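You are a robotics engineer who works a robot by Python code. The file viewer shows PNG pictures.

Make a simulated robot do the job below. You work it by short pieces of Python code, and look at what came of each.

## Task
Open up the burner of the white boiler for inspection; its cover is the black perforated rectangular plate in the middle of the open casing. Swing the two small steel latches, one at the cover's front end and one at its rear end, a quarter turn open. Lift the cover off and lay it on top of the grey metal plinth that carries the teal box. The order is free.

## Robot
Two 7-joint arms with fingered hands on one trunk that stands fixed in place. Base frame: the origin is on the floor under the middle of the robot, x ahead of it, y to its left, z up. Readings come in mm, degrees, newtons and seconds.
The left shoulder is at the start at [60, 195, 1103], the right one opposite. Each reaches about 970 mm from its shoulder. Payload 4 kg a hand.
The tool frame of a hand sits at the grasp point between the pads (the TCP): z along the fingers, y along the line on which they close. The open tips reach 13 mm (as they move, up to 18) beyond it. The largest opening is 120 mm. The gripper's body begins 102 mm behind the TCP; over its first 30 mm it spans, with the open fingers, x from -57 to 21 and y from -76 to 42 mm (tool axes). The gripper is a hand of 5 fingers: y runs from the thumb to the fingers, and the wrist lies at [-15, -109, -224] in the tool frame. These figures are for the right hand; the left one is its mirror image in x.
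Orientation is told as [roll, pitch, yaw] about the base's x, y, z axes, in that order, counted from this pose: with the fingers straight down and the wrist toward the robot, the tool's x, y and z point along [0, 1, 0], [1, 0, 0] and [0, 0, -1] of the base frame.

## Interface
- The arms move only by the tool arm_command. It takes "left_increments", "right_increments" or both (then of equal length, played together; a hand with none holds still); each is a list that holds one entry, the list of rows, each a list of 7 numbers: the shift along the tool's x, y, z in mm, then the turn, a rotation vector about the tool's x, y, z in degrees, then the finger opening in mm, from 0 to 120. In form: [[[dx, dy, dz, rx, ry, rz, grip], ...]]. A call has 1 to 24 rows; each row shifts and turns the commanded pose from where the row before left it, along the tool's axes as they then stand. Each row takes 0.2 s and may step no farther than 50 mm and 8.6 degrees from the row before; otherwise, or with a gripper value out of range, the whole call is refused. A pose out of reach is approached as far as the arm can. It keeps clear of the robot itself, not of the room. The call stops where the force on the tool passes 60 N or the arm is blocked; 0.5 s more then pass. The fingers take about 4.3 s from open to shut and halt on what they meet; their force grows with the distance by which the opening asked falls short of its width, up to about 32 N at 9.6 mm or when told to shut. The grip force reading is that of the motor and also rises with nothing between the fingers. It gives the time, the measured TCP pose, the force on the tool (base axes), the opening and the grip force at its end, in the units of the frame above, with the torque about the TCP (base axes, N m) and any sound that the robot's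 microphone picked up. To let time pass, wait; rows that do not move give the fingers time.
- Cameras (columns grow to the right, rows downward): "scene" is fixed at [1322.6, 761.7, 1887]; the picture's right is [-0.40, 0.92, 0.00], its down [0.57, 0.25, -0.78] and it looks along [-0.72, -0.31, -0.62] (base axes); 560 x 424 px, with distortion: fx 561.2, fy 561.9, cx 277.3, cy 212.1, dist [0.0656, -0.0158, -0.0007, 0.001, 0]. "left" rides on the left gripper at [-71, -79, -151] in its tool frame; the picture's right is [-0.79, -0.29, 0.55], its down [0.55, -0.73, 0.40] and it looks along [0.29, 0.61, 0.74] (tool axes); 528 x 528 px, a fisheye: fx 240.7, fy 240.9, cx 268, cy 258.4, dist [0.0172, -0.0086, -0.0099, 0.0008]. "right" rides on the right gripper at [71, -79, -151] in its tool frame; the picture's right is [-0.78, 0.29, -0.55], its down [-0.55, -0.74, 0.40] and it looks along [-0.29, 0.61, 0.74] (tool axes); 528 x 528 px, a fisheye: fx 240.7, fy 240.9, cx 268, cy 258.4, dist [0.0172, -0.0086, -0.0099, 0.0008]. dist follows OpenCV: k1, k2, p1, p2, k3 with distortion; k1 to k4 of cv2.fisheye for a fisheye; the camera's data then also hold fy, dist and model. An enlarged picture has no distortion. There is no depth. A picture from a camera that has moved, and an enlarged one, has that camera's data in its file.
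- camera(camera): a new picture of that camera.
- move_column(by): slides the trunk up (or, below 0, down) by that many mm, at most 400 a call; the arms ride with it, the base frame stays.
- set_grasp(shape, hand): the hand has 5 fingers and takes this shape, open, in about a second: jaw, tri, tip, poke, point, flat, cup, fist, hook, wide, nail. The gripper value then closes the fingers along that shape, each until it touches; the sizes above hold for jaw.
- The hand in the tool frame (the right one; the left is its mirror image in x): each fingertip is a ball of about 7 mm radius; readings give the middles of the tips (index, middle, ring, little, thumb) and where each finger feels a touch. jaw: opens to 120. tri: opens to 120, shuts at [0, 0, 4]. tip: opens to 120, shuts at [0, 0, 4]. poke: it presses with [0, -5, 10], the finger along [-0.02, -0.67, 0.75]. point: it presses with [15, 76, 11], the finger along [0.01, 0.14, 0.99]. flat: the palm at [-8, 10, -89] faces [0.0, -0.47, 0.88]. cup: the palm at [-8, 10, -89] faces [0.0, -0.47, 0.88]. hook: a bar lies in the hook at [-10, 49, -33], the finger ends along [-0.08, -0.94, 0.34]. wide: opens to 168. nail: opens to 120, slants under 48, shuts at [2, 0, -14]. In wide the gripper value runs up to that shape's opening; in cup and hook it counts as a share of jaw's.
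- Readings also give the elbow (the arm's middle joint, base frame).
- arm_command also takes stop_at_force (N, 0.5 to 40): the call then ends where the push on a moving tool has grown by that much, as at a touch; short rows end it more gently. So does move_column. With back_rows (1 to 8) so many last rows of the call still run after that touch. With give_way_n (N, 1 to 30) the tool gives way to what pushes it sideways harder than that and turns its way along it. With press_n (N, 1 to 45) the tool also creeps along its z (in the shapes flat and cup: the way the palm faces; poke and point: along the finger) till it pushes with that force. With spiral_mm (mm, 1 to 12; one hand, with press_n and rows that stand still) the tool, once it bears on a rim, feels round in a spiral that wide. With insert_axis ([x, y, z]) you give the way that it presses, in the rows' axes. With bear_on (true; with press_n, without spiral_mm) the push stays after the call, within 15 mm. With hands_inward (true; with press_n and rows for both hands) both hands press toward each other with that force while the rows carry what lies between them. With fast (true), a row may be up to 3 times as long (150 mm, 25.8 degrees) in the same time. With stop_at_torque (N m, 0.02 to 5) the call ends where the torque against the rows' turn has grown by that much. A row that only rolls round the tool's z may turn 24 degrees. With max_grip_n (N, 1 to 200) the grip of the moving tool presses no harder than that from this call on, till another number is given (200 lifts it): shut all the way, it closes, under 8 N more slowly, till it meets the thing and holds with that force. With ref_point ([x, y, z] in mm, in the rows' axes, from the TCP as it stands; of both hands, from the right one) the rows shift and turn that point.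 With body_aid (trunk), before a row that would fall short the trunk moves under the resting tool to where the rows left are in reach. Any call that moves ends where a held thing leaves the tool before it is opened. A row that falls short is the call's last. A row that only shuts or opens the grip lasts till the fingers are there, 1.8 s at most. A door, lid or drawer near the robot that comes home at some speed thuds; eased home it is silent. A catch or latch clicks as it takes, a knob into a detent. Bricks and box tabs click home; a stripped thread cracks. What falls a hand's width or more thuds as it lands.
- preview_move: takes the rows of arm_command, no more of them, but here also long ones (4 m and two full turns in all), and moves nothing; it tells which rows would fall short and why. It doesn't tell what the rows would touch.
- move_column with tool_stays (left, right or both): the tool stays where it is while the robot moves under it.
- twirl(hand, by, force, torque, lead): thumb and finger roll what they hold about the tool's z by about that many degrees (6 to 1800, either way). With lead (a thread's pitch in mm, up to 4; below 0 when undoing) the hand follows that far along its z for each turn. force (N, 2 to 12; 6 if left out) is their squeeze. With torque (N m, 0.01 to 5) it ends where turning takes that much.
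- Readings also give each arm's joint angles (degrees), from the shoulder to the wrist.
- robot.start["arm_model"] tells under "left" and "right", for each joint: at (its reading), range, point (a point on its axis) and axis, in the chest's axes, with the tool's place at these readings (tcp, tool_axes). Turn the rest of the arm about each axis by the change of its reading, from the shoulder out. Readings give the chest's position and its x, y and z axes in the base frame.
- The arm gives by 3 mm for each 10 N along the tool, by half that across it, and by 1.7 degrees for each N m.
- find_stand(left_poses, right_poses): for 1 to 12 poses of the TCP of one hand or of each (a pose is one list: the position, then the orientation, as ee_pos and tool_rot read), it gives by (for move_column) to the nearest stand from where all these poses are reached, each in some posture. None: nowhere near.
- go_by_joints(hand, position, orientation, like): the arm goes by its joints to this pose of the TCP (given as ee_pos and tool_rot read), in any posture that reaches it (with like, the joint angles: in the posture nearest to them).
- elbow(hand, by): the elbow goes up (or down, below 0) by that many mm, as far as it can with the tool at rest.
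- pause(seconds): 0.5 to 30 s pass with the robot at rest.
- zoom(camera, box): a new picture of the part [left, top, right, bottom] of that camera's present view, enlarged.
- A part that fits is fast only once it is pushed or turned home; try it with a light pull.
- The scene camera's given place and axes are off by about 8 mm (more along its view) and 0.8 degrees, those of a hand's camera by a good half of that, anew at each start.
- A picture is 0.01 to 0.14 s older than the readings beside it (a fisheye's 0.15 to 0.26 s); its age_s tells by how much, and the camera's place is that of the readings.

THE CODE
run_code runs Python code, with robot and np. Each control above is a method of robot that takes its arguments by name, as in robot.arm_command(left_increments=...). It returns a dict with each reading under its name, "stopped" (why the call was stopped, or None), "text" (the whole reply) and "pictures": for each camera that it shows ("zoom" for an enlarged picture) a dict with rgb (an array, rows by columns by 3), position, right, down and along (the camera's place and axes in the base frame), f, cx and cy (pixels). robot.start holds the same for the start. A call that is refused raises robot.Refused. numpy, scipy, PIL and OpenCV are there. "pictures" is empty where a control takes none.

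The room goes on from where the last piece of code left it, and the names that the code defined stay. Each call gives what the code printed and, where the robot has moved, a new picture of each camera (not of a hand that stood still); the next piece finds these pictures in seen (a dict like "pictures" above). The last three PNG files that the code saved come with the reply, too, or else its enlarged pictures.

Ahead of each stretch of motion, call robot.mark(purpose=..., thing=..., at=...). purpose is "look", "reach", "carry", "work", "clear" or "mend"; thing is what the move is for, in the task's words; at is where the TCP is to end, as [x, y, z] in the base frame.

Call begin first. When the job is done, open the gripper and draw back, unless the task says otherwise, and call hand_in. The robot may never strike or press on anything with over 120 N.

Request:
begin()

```text
The code runs in /workdir/runs/start0.
t: 0.0
left_ee_pos: [335.5, 356.3, 1323.8]
left_tool_rot: [0.1, 0.0, 0.0]
left_wrist_force: [0.0, -0.7, 0.4]
left_wrist_torque: [0.0, 0.0, -0.02]
left_grip_width: 119.8
left_finger_force: 0.1
left_shape: jaw
left_fingertips: [[-6.0, 66.1, 5.3], [11.2, 66.7, 5.2], [27.7, 67.6, 0.0], [44.3, 69.0, -17.2], [-0.4, -67.0, 2.2]]
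left_joint angles: [7.7, -32.6, 10.6, 104.6, -13.0, 70.5, -3.3]
left_elbow: [-96.5, 278.3, 1411.2]
right_ee_pos: [538.7, 15.7, 1284.6]
right_tool_rot: [0.0, 0.0, -0.1]
right_wrist_force: [-0.2, -0.3, -0.7]
right_wrist_torque: [-0.04, -0.01, -0.02]
right_grip_width: 119.7
right_finger_force: 0.0
right_shape: jaw
right_fingertips: [[6.1, 67.8, 5.0], [-10.5, 66.5, 5.0], [-28.2, 67.6, 0.1], [-43.7, 69.2, -18.1], [-0.1, -66.7, 2.8]]
right_joint angles: [-43.4, 14.6, 3.8, 91.0, -44.3, 66.4, 55.8]
right_elbow: [148.4, -227.0, 1441.5]
trunk travel left (down, up): [-525.0, 65.0]
chest position: [1.5, -0.4, 1102.9]
chest axes: [[1.0, 0.0, -0.0006], [0.0, 1.0, -0.0007], [0.0006, 0.0007, 1.0]]
at 0 s; pictures: scene, right, left
```

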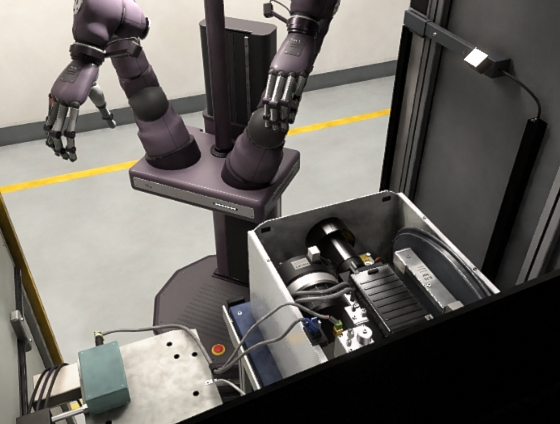

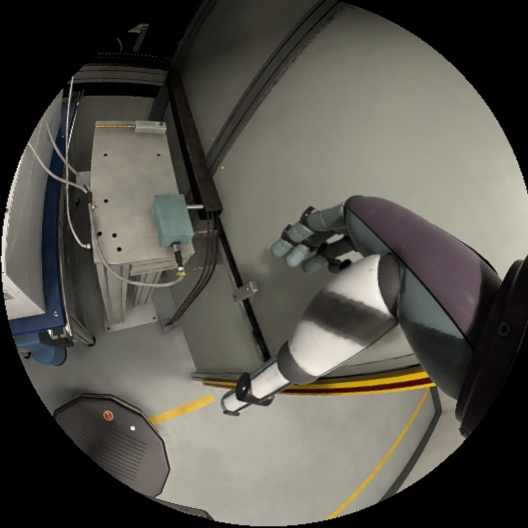

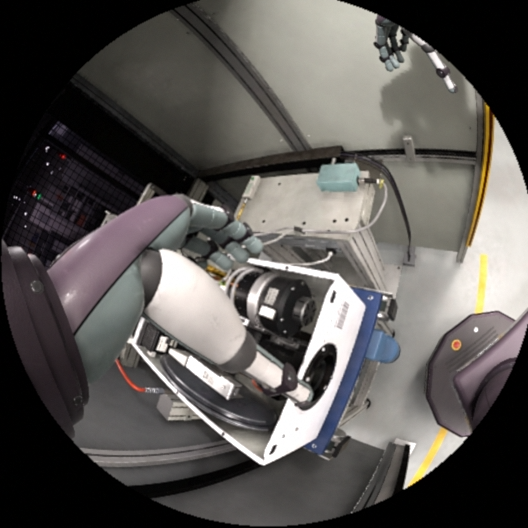

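```python
from PIL import Image
import json
print(robot.start.keys())
for k,v in robot.start['pictures'].items():
    print(k,{a:(b if a!='rgb' else b.shape) for a,b in v.items()})
print(robot.start['arm_model'])
z=robot.zoom(camera='scene',box=[320,230,460,350])
print(z['text'])
zp=z['pictures']['zoom']
print({a:(b if a!='rgb' else b.shape) for a,b in zp.items()})
z2=robot.zoom(camera='scene',box=[230,170,520,400])
z3=robot.zoom(camera='scene',box=[20,280,260,424])
```

```text
dict_keys(['stopped', 'text', 't', 'left_ee_pos', 'left_tool_rot', 'left_wrist_force', 'left_wrist_torque', 'left_grip_width', 'left_finger_force', 'left_shape', 'left_fingertips', 'left_joint angles', 'left_elbow', 'right_ee_pos', 'right_tool_rot', 'right_wrist_force', 'right_wrist_torque', 'right_grip_width', 'right_finger_force', 'right_shape', 'right_fingertips', 'right_joint angles', 'right_elbow', 'trunk travel left (down, up)', 'chest position', 'chest axes', 'pictures', 'arm_model'])
scene {'position': array([1322.6,  761.7, 1887. ]), 'right': array([-0.3962,  0.9181,  0.    ]), 'down': array([ 0.5701,  0.246 , -0.7839]), 'along': array([-0.7197, -0.3106, -0.6209]), 'f': 561.2, 'cx': 277.3, 'cy': 212.1, 'fy': 561.9, 'dist': array([ 0.0656, -0.0158, -0.0007,  0.001 ,  0.    ]), 'model': 'radial', 'age_s': 0.037, 'rgb': (424, 560, 3)}
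right {'position': array([ 460.2,   86.3, 1435.9]), 'right': array([ 0.2922, -0.7845,  0.547 ]), 'down': array([-0.7339, -0.5506, -0.3977]), 'along': array([ 0.6132, -0.2853, -0.7366]), 'f': 240.7, 'cx': 268.0, 'cy': 258.4, 'fy': 240.9, 'dist': array([ 0.0172, -0.0086, -0.0099,  0.0008]), 'model': 'fisheye', 'age_s': 0.193, 'rgb': (528, 528, 3)}
left {'position': array([ 255.9,  285.1, 1476.3]), 'right': array([-0.2922, -0.7854, -0.5457]), 'down': array([-0.7356,  0.5492, -0.3964]), 'along': array([ 0.6112,  0.2856, -0.7382]), 'f': 240.7, 'cx': 268.0, 'cy': 258.4, 'fy': 240.9, 'dist': array([ 0.0172, -0.0086, -0.0099,  0.0008]), 'model': 'fisheye', 'age_s': 0.187, 'rgb': (528, 528, 3)}
{'left': {'at': [7.66, -32.56, 10.58, 104.56, -12.97, 70.5, -3.35], 'range': [[-129.0, 129.0], [-84.0, 118.0], [-147.0, 147.0], [2.0, 147.0], [-164.0, 164.0], [-115.0, 115.0], [-172.0, 172.0]], 'point': [[59.4, 137.0, -155.7], [59.3, 193.9, 0.5], [2.9, 217.2, 86.7], [-96.9, 276.0, 307.7], [-0.6, 291.4, 376.3], [225.4, 369.3, 446.3], [267.6, 369.3, 390.4]], 'axis': [[-0.0006, 0.3422, 0.9396], [-0.1331, 0.9312, -0.3393], [0.5339, -0.221, -0.8162], [0.0224, 0.9686, -0.2477], [-0.9524, -0.0547, -0.3001], [-0.0465, 0.9983, -0.0346], [-0.6021, -0.0004, 0.7985]], 'slides': [False, False, False, False, False, False, False], 'tcp': [334.1, 354.4, 222.6], 'tool_axes': [[0.0001, 1.0, 0.0006], [1.0, -0.0001, 0.0003], [0.0003, 0.0006, -1.0]]}, 'right': {'at': [-43.44, 14.61, 3.79, 91.04, -44.27, 66.4, 55.82], 'range': [[-129.0, 129.0], [-84.0, 118.0], [-147.0, 147.0], [2.0, 147.0], [-164.0, 164.0], [-115.0, 115.0], [-172.0, 172.0]], 'point': [[59.4, -138.3, -155.9], [59.3, -195.4, 0.2], [78.6, -213.3, 102.5], [148.3, -226.7, 341.7], [229.4, -146.8, 377.2], [429.1, -0.9, 407.3], [471.3, -0.9, 351.4]], 'axis':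 [[0.0006, 0.3436, -0.9391], [-0.6878, 0.6819, 0.249], [0.1825, -0.1696, 0.9685], [-0.7328, 0.6333, 0.249], [0.6521, 0.758, -0.009], [-0.6604, 0.5622, -0.4978], [0.6023, 0.0006, -0.7983]], 'slides': [False, False, False, False, False, False, False], 'tcp': [537.9, 14.2, 183.7], 'tool_axes': [[0.0, 1.0, 0.0008], [1.0, 0.0, 0.0006], [0.0006, 0.0008, -1.0]]}}
3.52 times; it has an f, cx and cy of its own
{'position': array([1322.6,  761.7, 1887. ]), 'right': array([-0.3962,  0.9181,  0.    ]), 'down': array([ 0.5701,  0.246 , -0.7839]), 'along': array([-0.7197, -0.3106, -0.6209]), 'f': 1973.8, 'cx': -113.6, 'cy': -62.6, 'age_s': 0.037, 'rgb': (420, 560, 3)}
at 0 s; pictures: 002_zoom.png, 003_zoom.png, 004_zoom.png
```

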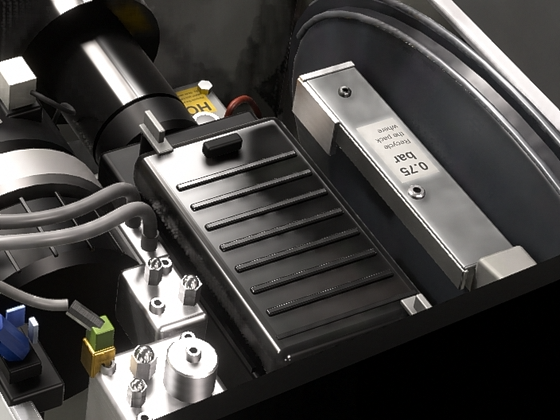

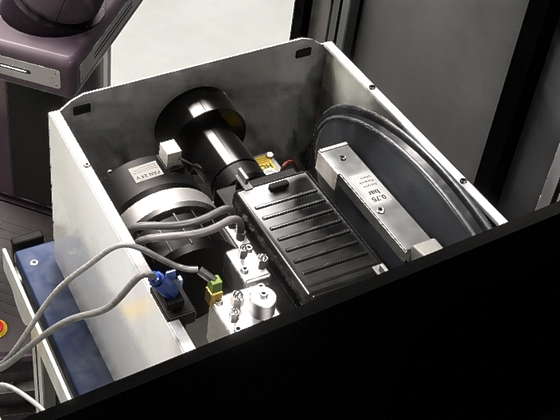

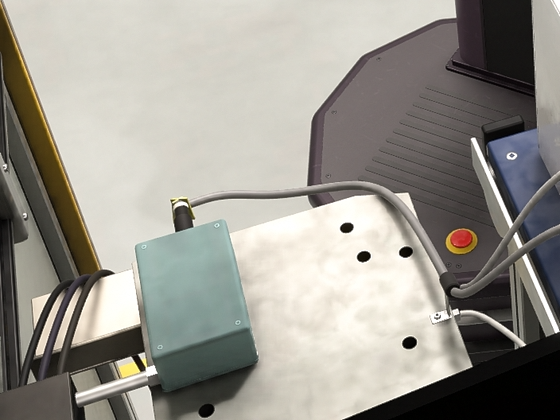

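```python
Z={}
def zoom(cam,box,name=None):
    z=robot.zoom(camera=cam,box=box)['pictures']['zoom']
    if name: Z[name]=z
    return z
zoom('scene',[340,245,400,290],'s_front')
zoom('scene',[385,295,445,340],'s_rear')
zoom('left',[120,230,380,480],'l0')
for k,z in Z.items(): print(k,{a:(b if a!='rgb' else b.shape) for a,b in z.items()})
```

```text
s_front {'position': array([1322.6,  761.7, 1887. ]), 'right': array([-0.3962,  0.9181,  0.    ]), 'down': array([ 0.5701,  0.246 , -0.7839]), 'along': array([-0.7197, -0.3106, -0.6209]), 'f': 5249.5, 'cx': -584.2, 'cy': -306.4, 'age_s': 0.037, 'rgb': (420, 560, 3)}
s_rear {'position': array([1322.6,  761.7, 1887. ]), 'right': array([-0.3962,  0.9181,  0.    ]), 'down': array([ 0.5701,  0.246 , -0.7839]), 'along': array([-0.7197, -0.3106, -0.6209]), 'f': 5258.9, 'cx': -1001.2, 'cy': -770.7, 'age_s': 0.037, 'rgb': (420, 560, 3)}
l0 {'position': array([ 255.9,  285.1, 1476.3]), 'right': array([-0.2922, -0.7854, -0.5457]), 'down': array([-0.7356,  0.5492, -0.3964]), 'along': array([ 0.6112,  0.2856, -0.7382]), 'f': 278.5, 'cx': 316.8, 'cy': 45.4, 'age_s': 0.187, 'rgb': (528, 528, 3)}
at 0 s; pictures: 005_zoom.png, 006_zoom.png, 007_zoom.png
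```

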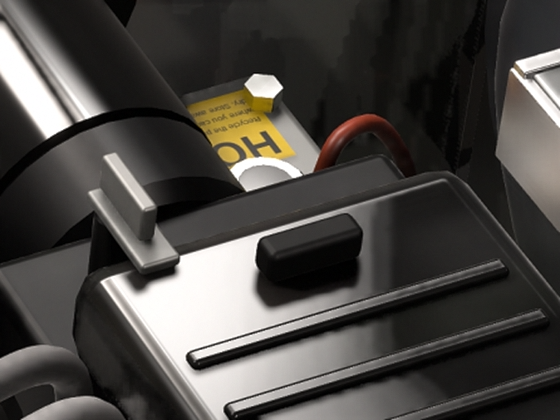

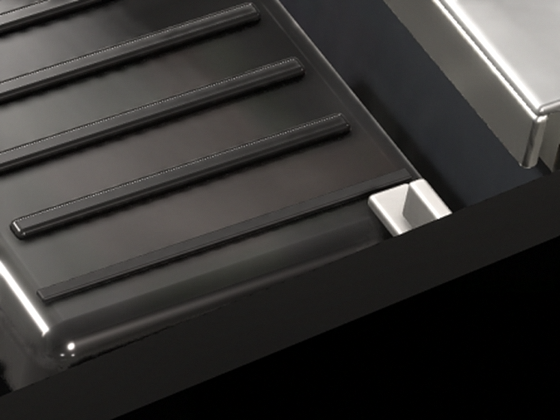

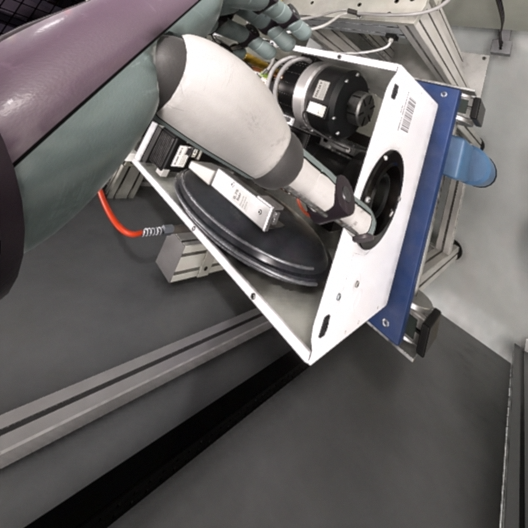

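```python
import cv2
from scipy.spatial.transform import Rotation as Rot
np.set_printoptions(precision=1,suppress=True)
def camR(p): return np.array([p['right'],p['down'],p['along']]).T
def Kof(p): return np.array([[p['f'],0,p['cx']],[0,p.get('fy',p['f']),p['cy']],[0,0,1.]])
def ray(p,u,v):
    K=Kof(p); pt=np.array([[[u,v]]],float)
    if p.get('model')=='fisheye':
        x=(u-K[0,2])/K[0,0]; y=(v-K[1,2])/K[1,1]; td=np.hypot(x,y); k=p['dist']; th=td
        for i in range(30): th=th-(th*(1+k[0]*th**2+k[1]*th**4+k[2]*th**6+k[3]*th**8)-td)/(1+3*k[0]*th**2+5*k[1]*th**4+7*k[2]*th**6+9*k[3]*th**8)
        d=np.array([np.sin(th)*x/td,np.sin(th)*y/td,np.cos(th)])
    elif p.get('model')=='radial':
        q=cv2.undistortPoints(pt,K,np.array(p['dist']))[0,0]; d=np.array([q[0],q[1],1])
    else: d=np.array([(u-K[0,2])/K[0,0],(v-K[1,2])/K[1,1],1])
    d=camR(p)@d
    return np.array(p['position'],float),d/np.linalg.norm(d)
def proj(p,P):
    P=np.atleast_2d(np.array(P,float)); q=(P-p['position'])@camR(p); K=Kof(p)
    if p.get('model')=='fisheye':
        r=np.hypot(q[:,0],q[:,1]); th=np.arctan2(r,q[:,2]); k=p['dist']; td=th*(1+k[0]*th**2+k[1]*th**4+k[2]*th**6+k[3]*th**8)
        return np.c_[K[0,0]*td*q[:,0]/r+K[0,2],K[1,1]*td*q[:,1]/r+K[1,2]]
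    if p.get('model')=='radial':
        return cv2.projectPoints(q,np.zeros(3),np.zeros(3),K,np.array(p['dist']))[0][:,0]
    return np.c_[K[0,0]*q[:,0]/q[:,2]+K[0,2],K[1,1]*q[:,1]/q[:,2]+K[1,2]]
def tri(*obs):
    A=np.zeros((3,3));b=np.zeros(3);rs=[]
    for p,u,v in obs:
        o,d=ray(p,u,v); M=np.eye(3)-np.outer(d,d); A+=M;b+=M@o; rs.append((o,M))
    X=np.linalg.solve(A,b)
    return X,np.array([np.linalg.norm(M@(X-o)) for o,M in rs])
def onz(p,u,v,z):
    o,d=ray(p,u,v); return o+d*(z-o[2])/d[2]
S0=robot.start['pictures']['scene'];L0=robot.start['pictures']['left'];R0=robot.start['pictures']['right']
zoom('right',[60,100,240,300],'r0')
zoom('left',[220,140,420,300],'l1')
zoom('scene',[230,170,520,400],'s_b')
```

```text
at 0 s; pictures: 008_zoom.png, 009_zoom.png, 010_zoom.png
```

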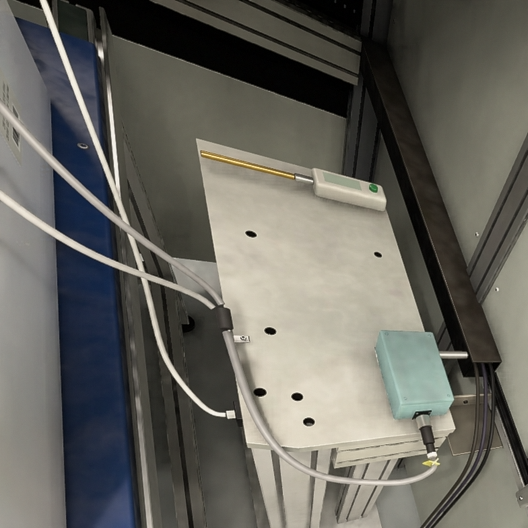

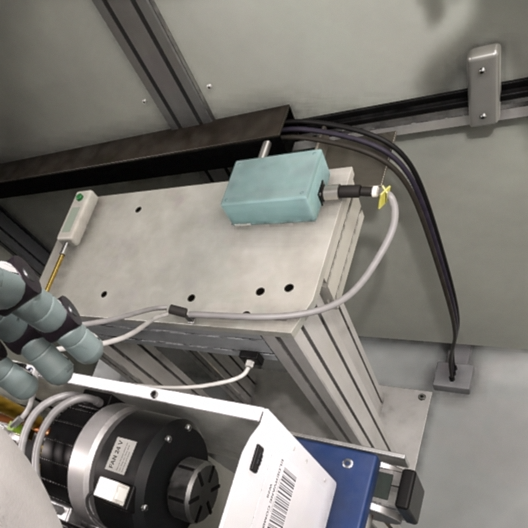

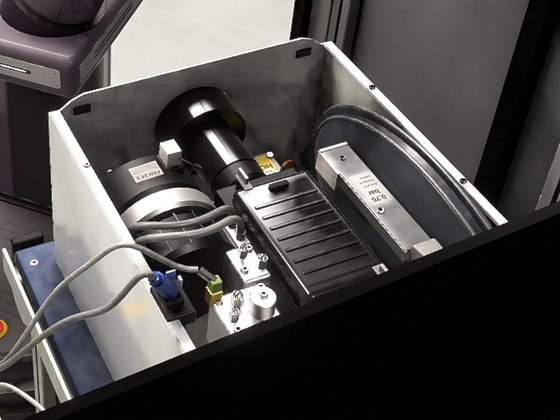

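```python
Z['s_p']=z3['pictures']['zoom']; Z['s_c']=zp
r0,l1,sp,sb,l0=Z['r0'],Z['l1'],Z['s_p'],Z['s_b'],Z['l0']
for n,o in {
'holeA':[(r0,309,422),(l1,289,288),(sp,347,228)],
'holeB':[(r0,297,397),(l1,260,291),(sp,363,257)],
'holeC':[(r0,260,392),(sp,405,252)],
'holeD':[(r0,270,331),(l1,191,298),(sp,409,343)],
'holeE':[(r0,251,234),(l1,104,294)],
'holeF':[(r0,378,254),(l1,138,210)],
'tealtop1':[(r0,453,400),(l1,320,149),(sp,137,238)],
'tealtop2':[(r0,433,333),(l1,237,159),(sp,151,345)],
'tealtop3':[(r0,381,332),(l1,221,203),(sp,249,326)],
'clip':[(r0,224,317),(l1,179,311),(sp,450,280)],
'corner':[(r0,247,447),(l1,302,323),(sp,411,194)],
'corner2':[(r0,456,432),(l1,355,166)],
'green':[(r0,374,187),(l1,79,197)],
'slotR':[(l1,257,458),(sb,82,109)],
'screwR':[(l1,154,395),(sb,87,164)],
'slotL':[(l0,324,326),(sb,304,52)],
'screwL':[(l0,253,296),(sb,373,87)],
'screwL2':[(l0,195,226),(sb,463,181)],
'barscrew':[(l0,260,212),(sb,343,157)],
'fanlabel':[(l1,120,456),(sb,147,173)],
'bluescrew':[(l1,347,464),(sb,34,262)],
}.items():
    print(n,*tri(*o))
```

```text
holeA [684.8 231.6 886.9] [6.9 5.2 4.1]
holeB [707.2 263.5 887.5] [7.7 5.5 4.8]
holeC [684.3 294.6 883.3] [5.1 5.1]
holeD [769.8 348.2 888.2] [7.4 5.3 5.1]
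holeE [878.6 466.3 900.3] [5.3 5.3]
holeF [1005.5  349.1  894.9] [4.2 4.2]
tealtop1 [804.3  98.7 942.4] [6.1 5.2 3.9]
tealtop2 [888.2 182.3 946.1] [6.1 4.7 5. ]
tealtop3 [838.  237.9 939.3] [7.  5.9 2.6]
clip [726.1 367.5 932.7] [5.6 3.3 4.6]
corner [622.8 256.5 886. ] [10.5 12.5  6.4]
corner2 [784.   70.5 897.6] [5.7 5.7]
green [1104.3  427.1  927.4] [4. 4.]
slotR [ 433.8  351.3 1061.3] [1.5 1.5]
screwR [ 536.1  405.4 1076.4] [3. 3.]
slotL [ 208.6  575.  1063.3] [3.5 3.5]
screwL [ 264.3  675.9 1077.2] [3.4 3.4]
screwL2 [ 394.5  802.5 1077.3] [1.6 1.6]
barscrew [ 372.   667.3 1045.9] [3.1 3.1]
fanlabel [ 507.6  468.2 1061.6] [2.9 2.9]
bluescrew [479.8 297.8 802.6] [3.4 3.4]
at 0 s; pictures: none, as the robot has not moved
```

```python
sf,sr,sc=Z['s_front'],Z['s_rear'],Z['s_c']
for z in (1000,1030,1060):
    print(z)
    for n,o in {'fin top f':(sf,110,155),'fin top r':(sf,148,208),'knob':(sf,309,231),'FL':(sf,455,175),'FR':(sf,85,280),'RR':(sr,65,350),'fin2':(sr,420,181),'rib1a':(sf,190,355),'rib1b':(sf,505,263)}.items():
        print('  ',n,onz(*o,z))
zoom('scene',[30,0,330,225],'s_h')
zoom('scene',[340,0,560,300],'s_l')
zoom('left',[100,300,300,480],'l2')
```

```text
1000
   fin top f [ 394.2  546.2 1000. ]
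   fin top r [ 408.4  560.3 1000. ]
   knob [ 400.7  598.3 1000. ]
   FL [ 367.7  625.6 1000. ]
   FR [ 438.   553.8 1000. ]
   RR [ 558.8  680.6 1000. ]
   fin2 [ 481.1  740.8 1000. ]
   rib1a [ 452.1  584.  1000. ]
   rib1b [ 392.7  644.3 1000. ]
1030
   fin top f [ 425.6  553.5 1030. ]
   fin top r [ 439.3  567.1 1030. ]
   knob [ 431.9  603.8 1030. ]
   FL [ 400.   630.2 1030. ]
   FR [ 467.9  560.8 1030. ]
   RR [ 584.6  683.3 1030. ]
   fin2 [ 509.6  741.5 1030. ]
   rib1a [ 481.5  590.  1030. ]
   rib1b [ 424.2  648.3 1030. ]
1060
   fin top f [ 457.   560.8 1060. ]
   fin top r [ 470.3  573.9 1060. ]
   knob [ 463.   609.3 1060. ]
   FL [ 432.3  634.8 1060. ]
   FR [ 497.9  567.8 1060. ]
   RR [ 610.4  686.1 1060. ]
   fin2 [ 538.1  742.2 1060. ]
   rib1a [ 511.  596. 1060.]
   rib1b [ 455.6  652.3 1060. ]
at 0 s; pictures: 011_zoom.png, 012_zoom.png, 013_zoom.png
```

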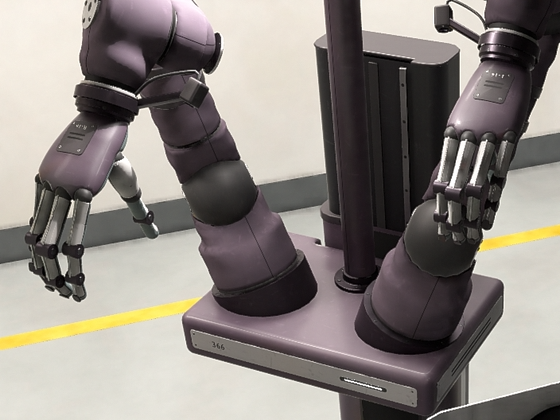

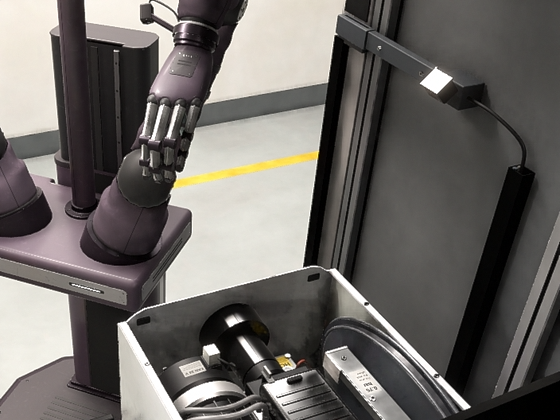

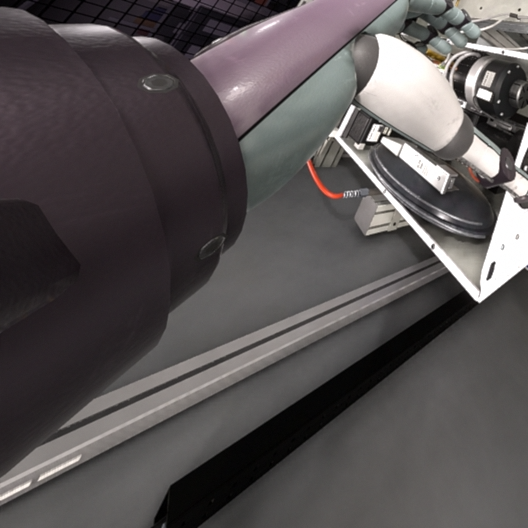

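```python
B=np.array([[0,1,0],[1,0,0],[0,0,-1.]]).T
def Rof(rpy): return Rot.from_euler('xyz',rpy,degrees=True).as_matrix()@B
def rpyof(R): return Rot.from_matrix(R@B.T).as_euler('xyz',degrees=True)
def Rax(a,deg): a=np.array(a,float); return Rot.from_rotvec(a/np.linalg.norm(a)*np.radians(deg)).as_matrix()
def show(r):
    print('t',r['t'],'stopped',r['stopped'])
    for k in r:
        if k.startswith('left_') or 'sound' in k or 'chest position' in k: print(' ',k,r[k])
ang=44.5
U=np.array([np.cos(np.radians(ang)),np.sin(np.radians(ang)),0]);V=np.array([-U[1],U[0],0]);W=np.array([0,0,1.])
def uvz(P): P=np.array(P); return np.stack([P@U,P@V,P@W],-1)
def xyz(u,v,z): return u*U+v*V+z*W
for P in ([432,560,1035],[520,750,1035]):
    for yaw in (-135.5,-45.5,44.5,134.5):
        print(P,yaw,robot.find_stand(left_poses=[P+[0,0,yaw]])['text'])
for yaw in (-20,10,45):
    print(yaw,robot.find_stand(left_poses=[[870,340,900,0,0,yaw]])['text'])
print(uvz(tri((l1,113,493),(sb,170,147))[0]))
robot.mark(purpose='reach',thing='front latch',at=[432,560,1035])
r=robot.set_grasp(shape='tip',hand='left'); print(r['text'])
```

```text
[432, 560, 1035] -135.5 by: 0.0
[432, 560, 1035] -45.5 by: 0.0
[432, 560, 1035] 44.5 by: 0.0
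[432, 560, 1035] 134.5 by: 0.0
[520, 750, 1035] -135.5 by: None
[520, 750, 1035] -45.5 by: None
[520, 750, 1035] 44.5 by: 0.0
[520, 750, 1035] 134.5 by: None
-20 by: None
10 by: None
45 by: None
[ 672.5   14.5 1075.3]
t: 0.9
left_ee_pos: [335.7, 355.9, 1324.1]
left_tool_rot: [0.0, 0.0, 0.0]
left_wrist_force: [-0.5, -0.1, 0.5]
left_wrist_torque: [-0.02, 0.03, -0.01]
left_grip_width: 119.9
left_finger_force: 0.1
left_shape: tip
left_fingertips: [[-0.1, 66.4, 4.8], [8.7, -6.5, -53.4], [24.6, -11.5, -60.6], [38.7, -11.5, -68.2], [0.3, -66.3, 0.5]]
left_joint angles: [7.7, -32.5, 10.7, 104.5, -13.0, 70.6, -3.2]
left_elbow: [-96.5, 278.3, 1411.2]
right_ee_pos: [538.7, 15.9, 1284.3]
right_tool_rot: [-0.1, 0.1, -0.1]
right_wrist_force: [-0.3, -0.2, -1.2]
right_wrist_torque: [-0.01, 0.0, 0.0]
right_grip_width: 119.7
right_finger_force: 0.0
right_shape: jaw
right_fingertips: [[6.1, 67.8, 5.0], [-10.5, 66.5, 5.0], [-28.2, 67.6, 0.1], [-43.7, 69.2, -18.1], [-0.1, -66.7, 2.8]]
right_joint angles: [-43.4, 14.7, 3.8, 91.0, -44.3, 66.4, 55.8]
right_elbow: [149.9, -223.9, 1443.2]
trunk travel left (down, up): [-525.0, 65.0]
chest position: [1.3, -0.4, 1102.9]
chest axes: [[1.0, 0.0, -0.0006], [0.0, 1.0, -0.0007], [0.0006, 0.0007, 1.0]]
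at 1 s; pictures: scene
```

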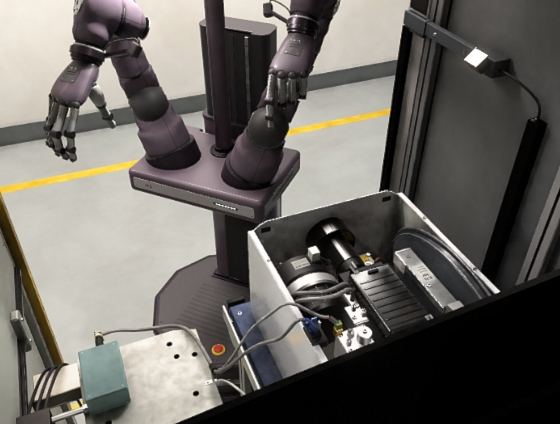

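```python
from scipy.optimize import least_squares
AM=robot.start['arm_model']['left']
def fk(q,chest=np.array([1.4,-0.4,1102.9]),M=AM):
    R=np.eye(3);t=np.zeros(3);pts=[]
    for i in range(7):
        p=np.array(M['point'][i]);Ri=Rax(M['axis'][i],q[i]-M['at'][i])
        pts.append(R@p+t+chest)
        t=R@(p-Ri@p)+t; R=R@Ri
    return R@np.array(M['tcp'])+t+chest, R@np.array(M['tool_axes']).T, np.array(pts)
def ik(P,Rt,q0,chest=np.array([1.4,-0.4,1102.9]),M=AM,w=0.01):
    lo,hi=np.array(M['range']).T
    q0=np.clip(np.array(q0,float),lo+1.1,hi-1.1)
    def f(q):
        p,R,_=fk(q,chest,M)
        return np.r_[p-P,np.degrees(Rot.from_matrix(R@Rt.T).as_rotvec())*4,(q-q0)*w]
    s=least_squares(f,q0,bounds=(lo+1,hi-1))
    return s.x,np.linalg.norm(s.fun[:6])
cur=r
print('wall foot',uvz(onz(L0,414,445,0)),uvz(onz(L0,395,440,0)),uvz(onz(l0,510,360,0)),uvz(onz(l0,440,312,0)))
print('right wall foot',uvz(onz(R0,195,377,0)),uvz(onz(R0,178,325,0)))
sl=Z['s_l']
def onv(p,u,v,vv):
    o,d=ray(p,u,v); return o+d*(vv-o@V)/(d@V)
for vv in (450,500,550,600):
    print(vv,'cube',uvz(onv(sl,437,82,vv)),'brk',uvz(onv(sl,345,25,vv)),'post',uvz(onv(sl,308,250,vv)),'conduit',uvz(onv(sl,520,170,vv)), 'conduitL',uvz(onv(l2,170,500,vv)))
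q=cur['left_joint angles']
for P,yaw,tilt in [([432,560,1150],-45.5,0),([432,560,1035],-45.5,0),([432,560,1035],44.5,0),([520,750,1035],-45.5,15),([520,750,1035],-45.5,25)]:
    Rt=Rax(V,-tilt)@Rof([0,0,yaw]); q,e=ik(np.array(P),Rt,q); pts=fk(q)[2]
    print(P,yaw,tilt,q,round(e,1),'elbow',uvz(pts[3]),'wrist',uvz(pts[5]))
```

```text
wall foot [182.3 471.7   0. ] [305.3 475.2   0. ] [336.9 546.4   0. ] [563.4 552.6   0. ]
right wall foot [ 201.6 -645.4    0. ] [ 528.2 -648.4    0. ]
Traceback (most recent call last):
  File "code7", line 26, in <module>
    print(vv,'cube',uvz(onv(sl,437,82,vv)),'brk',uvz(onv(sl,345,25,vv)),'post',uvz(onv(sl,308,250,vv)),'conduit',uvz(onv(sl,520,170,vv)), 'conduitL',uvz(onv(l2,170,500,vv)))
                                                                                                                                                             ^^
NameError: name 'l2' is not defined
at 1 s; pictures: none, as the robot has not moved
```

```python
l2=Z['l2']
for vv in (450,500,550,600):
    print(vv,'cube',uvz(onv(sl,437,82,vv)),'brk',uvz(onv(sl,345,25,vv)),'post',uvz(onv(sl,308,250,vv)),'conduit',uvz(onv(sl,520,170,vv)), 'conduitL',uvz(onv(l2,170,500,vv)))
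q=cur['left_joint angles']
for P,yaw,tilt in [([432,560,1150],-45.5,0),([432,560,1035],-45.5,0),([432,560,1035],44.5,0),([520,750,1035],-45.5,15),([520,750,1035],-45.5,25),([520,750,1035],44.5,0),([520,750,1035],134.5,20)]:
    Rt=Rax(V,-tilt)@Rof([0,0,yaw]); q,e=ik(np.array(P),Rt,q); pts=fk(q)[2]
    print(P,yaw,tilt,q,round(e,1),'elbow',uvz(pts[3]),'wrist',uvz(pts[5]))
```

```text
450 cube [ 529.4  450.  1377.2] brk [ 257.7  450.  1377.3] post [241.4 450.  866.9] conduit [ 736.9  450.  1329.5] conduitL [ 667.9  450.  1318.4]
500 cube [ 472.6  500.  1346.6] brk [ 184.6  500.  1346.7] post [167.3 500.  805.7] conduit [ 692.5  500.  1296. ] conduitL [ 701.4  500.  1299.8]
550 cube [ 415.7  550.  1316.1] brk [ 111.4  550.  1316.1] post [ 93.2 550.  744.5] conduit [ 648.1  550.  1262.6] conduitL [ 734.9  550.  1281.3]
600 cube [ 358.9  600.  1285.5] brk [  38.3  600.  1285.6] post [ 19.1 600.  683.4] conduit [ 603.7  600.  1229.1] conduitL [ 768.5  600.  1262.7]
[432, 560, 1150] -45.5 0 [ 43.2  10.6   4.1  70.2  20.9  84.4 -88.6] 0.0 elbow [ 359.1  170.5 1399.1] wrist [ 715.6  205.3 1373.7]
[432, 560, 1035] -45.5 0 [ 45.8  14.8   2.8  81.9  23.1  71.2 -98.5] 0.0 elbow [ 380.8  173.6 1383.9] wrist [ 715.6  205.2 1258.7]
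[432, 560, 1035] 44.5 0 [ 54.6  -4.2  18.9 126.  -65.4  17.9  61. ] 0.0 elbow [ 275.4  171.6 1435.7] wrist [ 592.1  111.7 1258.8]
[520, 750, 1035] -45.5 15 [  51.4   47.8  -29.5   34.1 -126.2  -87.2   57.8] 0.0 elbow [ 498.7  189.7 1223.2] wrist [ 853.2  279.1 1255. ]
[520, 750, 1035] -45.5 25 [  47.3   35.3  -25.9   60.1 -126.2  -70.9   41.2] 0.0 elbow [ 465.6  180.8 1293.2] wrist [ 815.7  279.1 1244.1]
[520, 750, 1035] 44.5 0 [  13.6   35.5  -64.3   76.9 -124.9  -37.6  132.1] 0.0 elbow [ 446.    76.9 1335.5] wrist [ 788.   185.5 1258.8]
[520, 750, 1035] 134.5 20 [ 14.9  35.6 -29.3  73.1 -46.9  58.1 128.1] 0.0 elbow [ 450.3   59.3 1328.3] wrist [ 805.9   61.9 1240.1]
at 1 s; pictures: none, as the robot has not moved
```

```python
from scipy.spatial.transform import Slerp
def pose(r): return np.array(r['left_ee_pos'],float),Rof(r['left_tool_rot'])
def torows(P0,R0_,poses):
    rows=[];P,R=P0,R0_
    for Pn,Rn,g in poses:
        rows.append([*map(float,R.T@(Pn-P)),*map(float,np.degrees(Rot.from_matrix(R.T@Rn).as_rotvec())),float(g)]);P,R=Pn,Rn
    return rows
def ease(n):
    if n<=2: return np.arange(1,n+1)/n
    w=np.minimum(np.minimum(np.arange(n)+1,n-np.arange(n))/2.5,1); return np.cumsum(w)/w.sum()
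def line(P0,Ra,P1,Rb,g,step=30,astep=7.5,n=None):
    d=np.linalg.norm(P1-P0); rv=Rot.from_matrix(Rb@Ra.T).as_rotvec(); a=np.degrees(np.linalg.norm(rv))
    if n is None:
        n=1
        while np.diff(np.r_[0,ease(n)]).max()*max(d/step,a/astep)>1: n+=1
    return [(P0+s*(P1-P0),Rot.from_rotvec(rv*s).as_matrix()@Ra,g) for s in ease(n)]
def run(rows,**kw):
    global cur
    cur=robot.arm_command(left_increments=[rows],**kw); show(cur); print('  uvz',uvz(cur['left_ee_pos']))
    extra=[l for l in cur['text'].split('\n') if not l.startswith(('left_','right_','t:','trunk','chest'))]
    print('  ',extra)
    return cur
def go(P1,R1,g,step=30,astep=7.5,n=None,preview=False,**kw):
    P0,Ra=pose(cur); rows=torows(P0,Ra,line(P0,Ra,np.array(P1,float),R1,g,step,astep,n))
    if preview: print(len(rows),robot.preview_move(left_increments=[rows])['text']); return
    return run(rows,**kw)
go([432,560,1150],Rof([0,0,-45.5]),36,preview=True)
robot.mark(purpose='reach',thing='front latch',at=[432,560,1035])
go([432,560,1150],Rof([0,0,-45.5]),36,step=26)
```

```text
12 every row is in reach
left fingertips at the last pose, as now bent (base frame): [[478.0, 512.0, 1146.0], [432.0, 570.0, 1205.0], [441.0, 584.0, 1211.0], [451.0, 595.0, 1219.0], [384.0, 607.0, 1150.0]]
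t 4.9 stopped None
  left_ee_pos [432.5, 559.1, 1150.6]
  left_tool_rot [-0.2, -0.1, -45.2]
  left_wrist_force [0.4, 0.6, -0.9]
  left_wrist_torque [0.01, 0.02, 0.0]
  left_grip_width 35.8
  left_finger_force 0.0
  left_shape tip
  left_fingertips [[0.2, 25.6, 5.0], [8.4, -6.9, -56.8], [24.6, -11.0, -66.0], [36.1, -9.7, -72.6], [-0.7, -26.4, 4.0]]
  left_joint angles [4.9, 15.5, -47.0, 68.1, 35.1, 89.4, -96.1]
  left_elbow [173.5, 346.0, 1400.8]
  chest position [1.3, 1.5, 1102.7]
  uvz [ 700.4   95.6 1150.6]
   ["left joints allow a turn about the tool's z of: [40.0, -220.0]"]
at 5 s; pictures: scene, left
```

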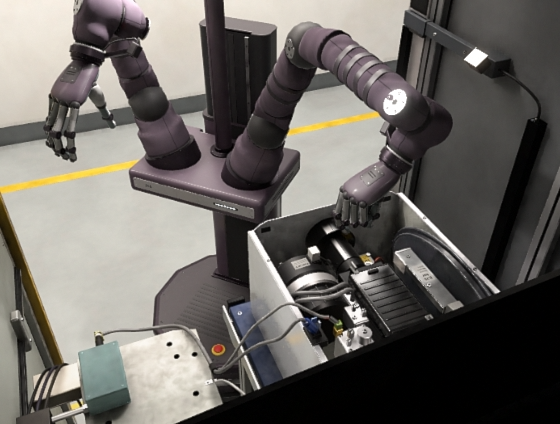

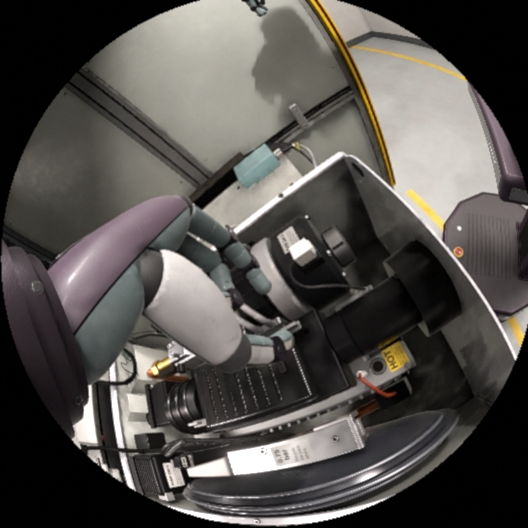

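```python
L1=robot.camera(camera='left')['pictures']['left']; pose1=pose(cur); cur1=cur
a=zoom('left',[170,295,340,450],'a_all')
b=zoom('left',[255,300,325,370],'a_f')
c=zoom('left',[160,385,230,455],'a_r')
for z in (a,b,c): print({k:v for k,v in z.items() if k!='rgb'})
```

```text
{'position': array([ 326.6,  564.8, 1300.8]), 'right': array([-0.8, -0.3, -0.5]), 'down': array([-0.1,  0.9, -0.4]), 'along': array([ 0.6, -0.2, -0.7]), 'f': 549.6, 'cx': 309.2, 'cy': -80.4, 'age_s': 0.166}
{'position': array([ 326.6,  564.8, 1300.8]), 'right': array([-0.8, -0.3, -0.5]), 'down': array([-0.1,  0.9, -0.4]), 'along': array([ 0.6, -0.2, -0.7]), 'f': 1584.8, 'cx': 103.9, 'cy': -276.8, 'age_s': 0.166}
{'position': array([ 326.6,  564.8, 1300.8]), 'right': array([-0.8, -0.3, -0.5]), 'down': array([-0.1,  0.9, -0.4]), 'along': array([ 0.6, -0.2, -0.7]), 'f': 895.3, 'cx': 630.7, 'cy': -521.8, 'age_s': 0.166}
at 5 s; pictures: 031_zoom.png, 032_zoom.png, 033_zoom.png
```

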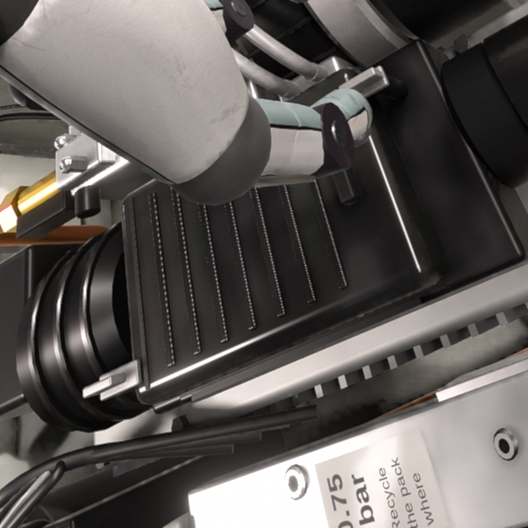

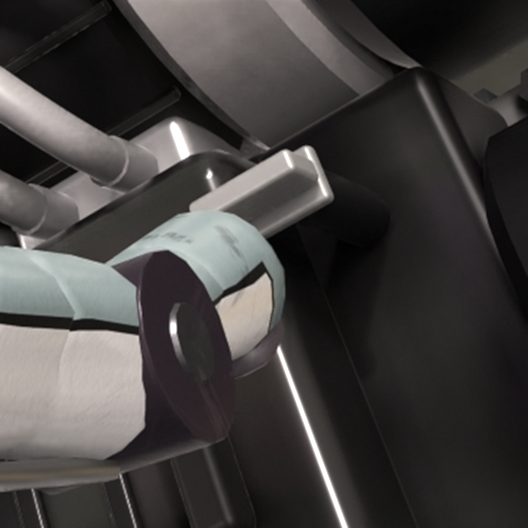

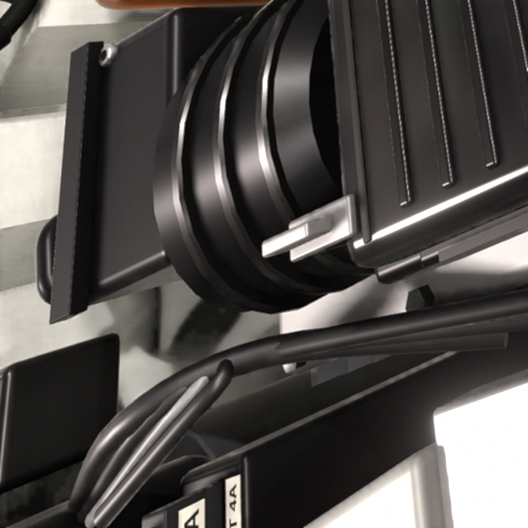

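```python
aa,af,ar=Z['a_all'],Z['a_f'],Z['a_r']
for p in (r0,R0): p['cam']='r'
for p in (l0,l1,l2,L0,L1,aa,af,ar): p['cam']='l'
for p in (sp,sb,sf,sr,sc,sl,S0,Z['s_h']): p['cam']='s'
OBS={
'holeA':[(r0,309,422),(l1,289,288),(sp,347,228)],
'holeB':[(r0,297,397),(l1,260,291),(sp,363,257)],
'holeC':[(r0,260,392),(sp,405,252)],
'holeD':[(r0,270,331),(l1,191,298),(sp,409,343)],
'holeE':[(r0,251,234),(l1,104,294)],
'holeF':[(r0,378,254),(l1,138,210)],
'clip':[(r0,224,317),(l1,179,311),(sp,450,280)],
'green':[(r0,374,187),(l1,79,197)],
'slotR':[(l1,257,458),(sb,82,109)],
'screwR':[(l1,154,395),(sb,87,164),(L1,281,196)],
'slotL':[(l0,324,326),(sb,304,52)],
'screwL':[(l0,253,296),(sb,373,87)],
'screwL2':[(l0,195,226),(sb,463,181)],
'barscrew':[(l0,260,212),(sc,345,92),(aa,506,443)],
'barscrew2':[(sc,416,191),(aa,296,481)],
'bluescrew':[(l1,347,464),(sb,34,262)],
'finF_out':[(sf,110,155),(af,293,157)],
'bladeF_c':[(sf,88,192),(af,312,147)],
'rib1L':[(sf,505,263),(aa,345,287)],
'rib7L':[(sr,347,117),(ar,405,203)],
'rib6L':[(sr,302,61),(ar,447,184)],
'rib5L':[(sr,257,7),(ar,492,163)],
'rib7R':[(sr,14,224),(aa,151,193)],
'finR_in':[(sr,418,181),(ar,305,231)],
'bladeR_c':[(sr,369,196),(ar,349,195)],
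}
CAL={k:np.zeros(6) for k in 'slr'}
def corr(p,cal=None):
    c=(cal or CAL)[p['cam']]; R=camR(p); u_,_,vt=np.linalg.svd(R); R=u_@vt; Rn=R@Rot.from_rotvec(np.radians(c[3:])).as_matrix()
    q=dict(p); q['position']=p['position']+R@c[:3]; q['right'],q['down'],q['along']=Rn.T; return q
KNOWN=[]  # (pic,u,v,P,sigma_mm)
def bundle():
    global CAL
    def f(x):
        cal={'s':x[:6],'l':x[6:12],'r':x[12:]}; res=[]; cache={}
        def C(p):
            if id(p) not in cache: cache[id(p)]=corr(p,cal)
            return cache[id(p)]
        for n,o in OBS.items():
            oo=[(C(p),u,v) for p,u,v in o]; X,_=tri(*oo)
            for p,u,v in oo:
                o_,d=ray(p,u,v); dist=np.linalg.norm(X-o_); s=np.hypot(1.2*dist/p['f'],0.4 if p['cam']=='s' else 0.5+0.001*dist)
                res+=list(np.cross(d,X-o_)/s)
        for p,u,v,P,s in KNOWN:
            o_,d=ray(C(p),u,v); res+=list(np.cross(d,P-o_)/s)
        return np.r_[res,x[:6]/[6,6,10,.6,.6,.6],x[6:12]/[3,3,4,.35,.35,.35],x[12:]/[3,3,4,.35,.35,.35]]
    s=least_squares(f,np.r_[CAL['s'],CAL['l'],CAL['r']],loss='soft_l1'); x=s.x
    CAL={'s':x[:6],'l':x[6:12],'r':x[12:]}; print(s.cost,{k:np.round(v,2).tolist() for k,v in CAL.items()})
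def T(*o):
    X,e=tri(*[(corr(p),u,v) for p,u,v in o]); return uvz(X),e
def OZ(p,u,v,z): return uvz(onz(corr(p),u,v,z))
for n in ('finF_out','finR_in','rib1L','barscrew'): print(n,*T(*OBS[n]))
bundle()
for n,o in OBS.items(): print(n,*T(*o))
zoom('scene',[325,180,395,240],'s_h1')['cam']='s'
```

```text
finF_out [ 719.5   77.3 1061.9] [1.8 1.8]
finR_in [ 907.1  148.7 1064.7] [0.2 0.2]
rib1L [ 773.7  151.1 1050.4] [1. 1.]
barscrew [ 732.5  214.1 1044.8] [4.6 2.4 2.6]
5.383482862338646 {'s': [-0.41, -0.73, 12.42, 0.43, 0.09, -0.01], 'l': [2.55, 0.54, -3.76, 0.06, 0.24, 0.0], 'r': [0.76, -1.45, 1.23, 0.15, 0.16, 0.15]}
holeA [ 644.4 -312.   897.4] [0.5 0.3 0.4]
holeB [ 682.2 -305.2  897.7] [0.9 0.8 0.2]
holeC [ 690.8 -268.2  897.7] [0.3 0.3]
holeD [ 785.  -289.2  897.8] [0.7 0.6 0.3]
holeE [ 953.2 -287.   899.3] [0.8 0.8]
holeF [ 958.4 -458.4  897.1] [0.4 0.4]
clip [ 767.8 -245.4  941.4] [1.2 1.1 0.3]
green [1082.4 -471.7  930.2] [0.4 0.4]
slotR [ 547.8  -50.8 1068.3] [0.7 0.7]
screwR [ 657.6  -83.8 1082.3] [0.8 0.7 0.2]
slotL [ 544.9  263.3 1069.9] [0.4 0.4]
screwL [ 654.6  296.  1082.8] [0.2 0.2]
screwL2 [ 834.9  294.8 1081.9] [1.5 1.5]
barscrew [ 725.1  214.9 1050.7] [0.5 0.4 0.2]
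barscrew2 [ 815.2  207.2 1051.6] [0.2 0.2]
bluescrew [ 542.4 -120.2  813. ] [0.9 0.9]
finF_out [ 712.6   81.9 1068.4] [0.1 0.1]
bladeF_c [ 712.4   77.6 1058.2] [0.1 0.1]
rib1L [ 765.9  154.4 1057.5] [0.1 0.1]
rib7L [ 868.7  155.  1058.5] [0.2 0.2]
rib6L [ 851.7  154.8 1058.5] [0.2 0.2]
rib5L [ 834.6  154.5 1058.2] [0.2 0.2]
rib7R [ 869.2   75.7 1058.4] [0. 0.]
finR_in [ 897.3  152.  1069.9] [0.3 0.3]
bladeR_c [ 889.8  147.  1059.5] [0.2 0.2]
at 5 s; pictures: 034_zoom.png
```

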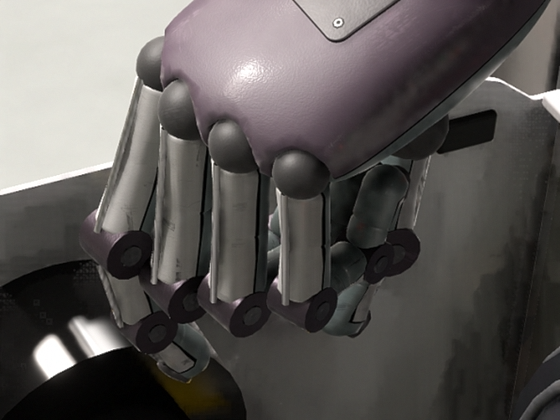

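```python
from PIL import ImageDraw
def tips(r,h='left'):
    return np.array(r[h+'_ee_pos'])+np.array(r[h+'_fingertips'])@Rof(r[h+'_tool_rot']).T
def overlay(p,balls=(),pts=(),lines=(),scale=1,crop=None):
    q=corr(p); im=Image.fromarray(p['rgb']); im=im.resize((im.width*scale,im.height*scale),Image.BICUBIC); d=ImageDraw.Draw(im)
    f=lambda P:(proj(q,P)+.5)*scale-.5
    for P in balls:
        (u,v),=f(P); r_=7*p['f']*scale/((P-q['position'])@q['along']); d.ellipse([u-r_,v-r_,u+r_,v+r_],outline='red'); d.ellipse([u-1,v-1,u+1,v+1],fill='red')
    for P in pts:
        (u,v),=f(P); d.ellipse([u-2,v-2,u+2,v+2],fill='lime')
    for L in lines: d.line([tuple(x) for x in f(L)],fill='yellow')
    return im.crop([c*scale for c in crop]) if crop else im
overlay(Z['s_h1'],tips(cur1)[[0,4]]).save('o1.png')
overlay(Z['s_h'],list(tips(robot.start))+list(tips(robot.start,'right')),scale=2).save('o2.png')
overlay(af,tips(cur1)[[0,4]]).save('o3.png')
print(proj(corr(Z['s_h1']),tips(cur1)[[0,4]]),proj(corr(af),tips(cur1)[[0,4]]),proj(af,tips(cur1)[[0,4]]))
```

```text
[[188.1 359.4]
 [344.9 313.7]] [[ 61.9 -89.1]
 [198.3 296.2]] [[ 88.1 -82.9]
 [231.5 312.7]]
at 5 s; pictures: o1.png, o2.png, o3.png
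```

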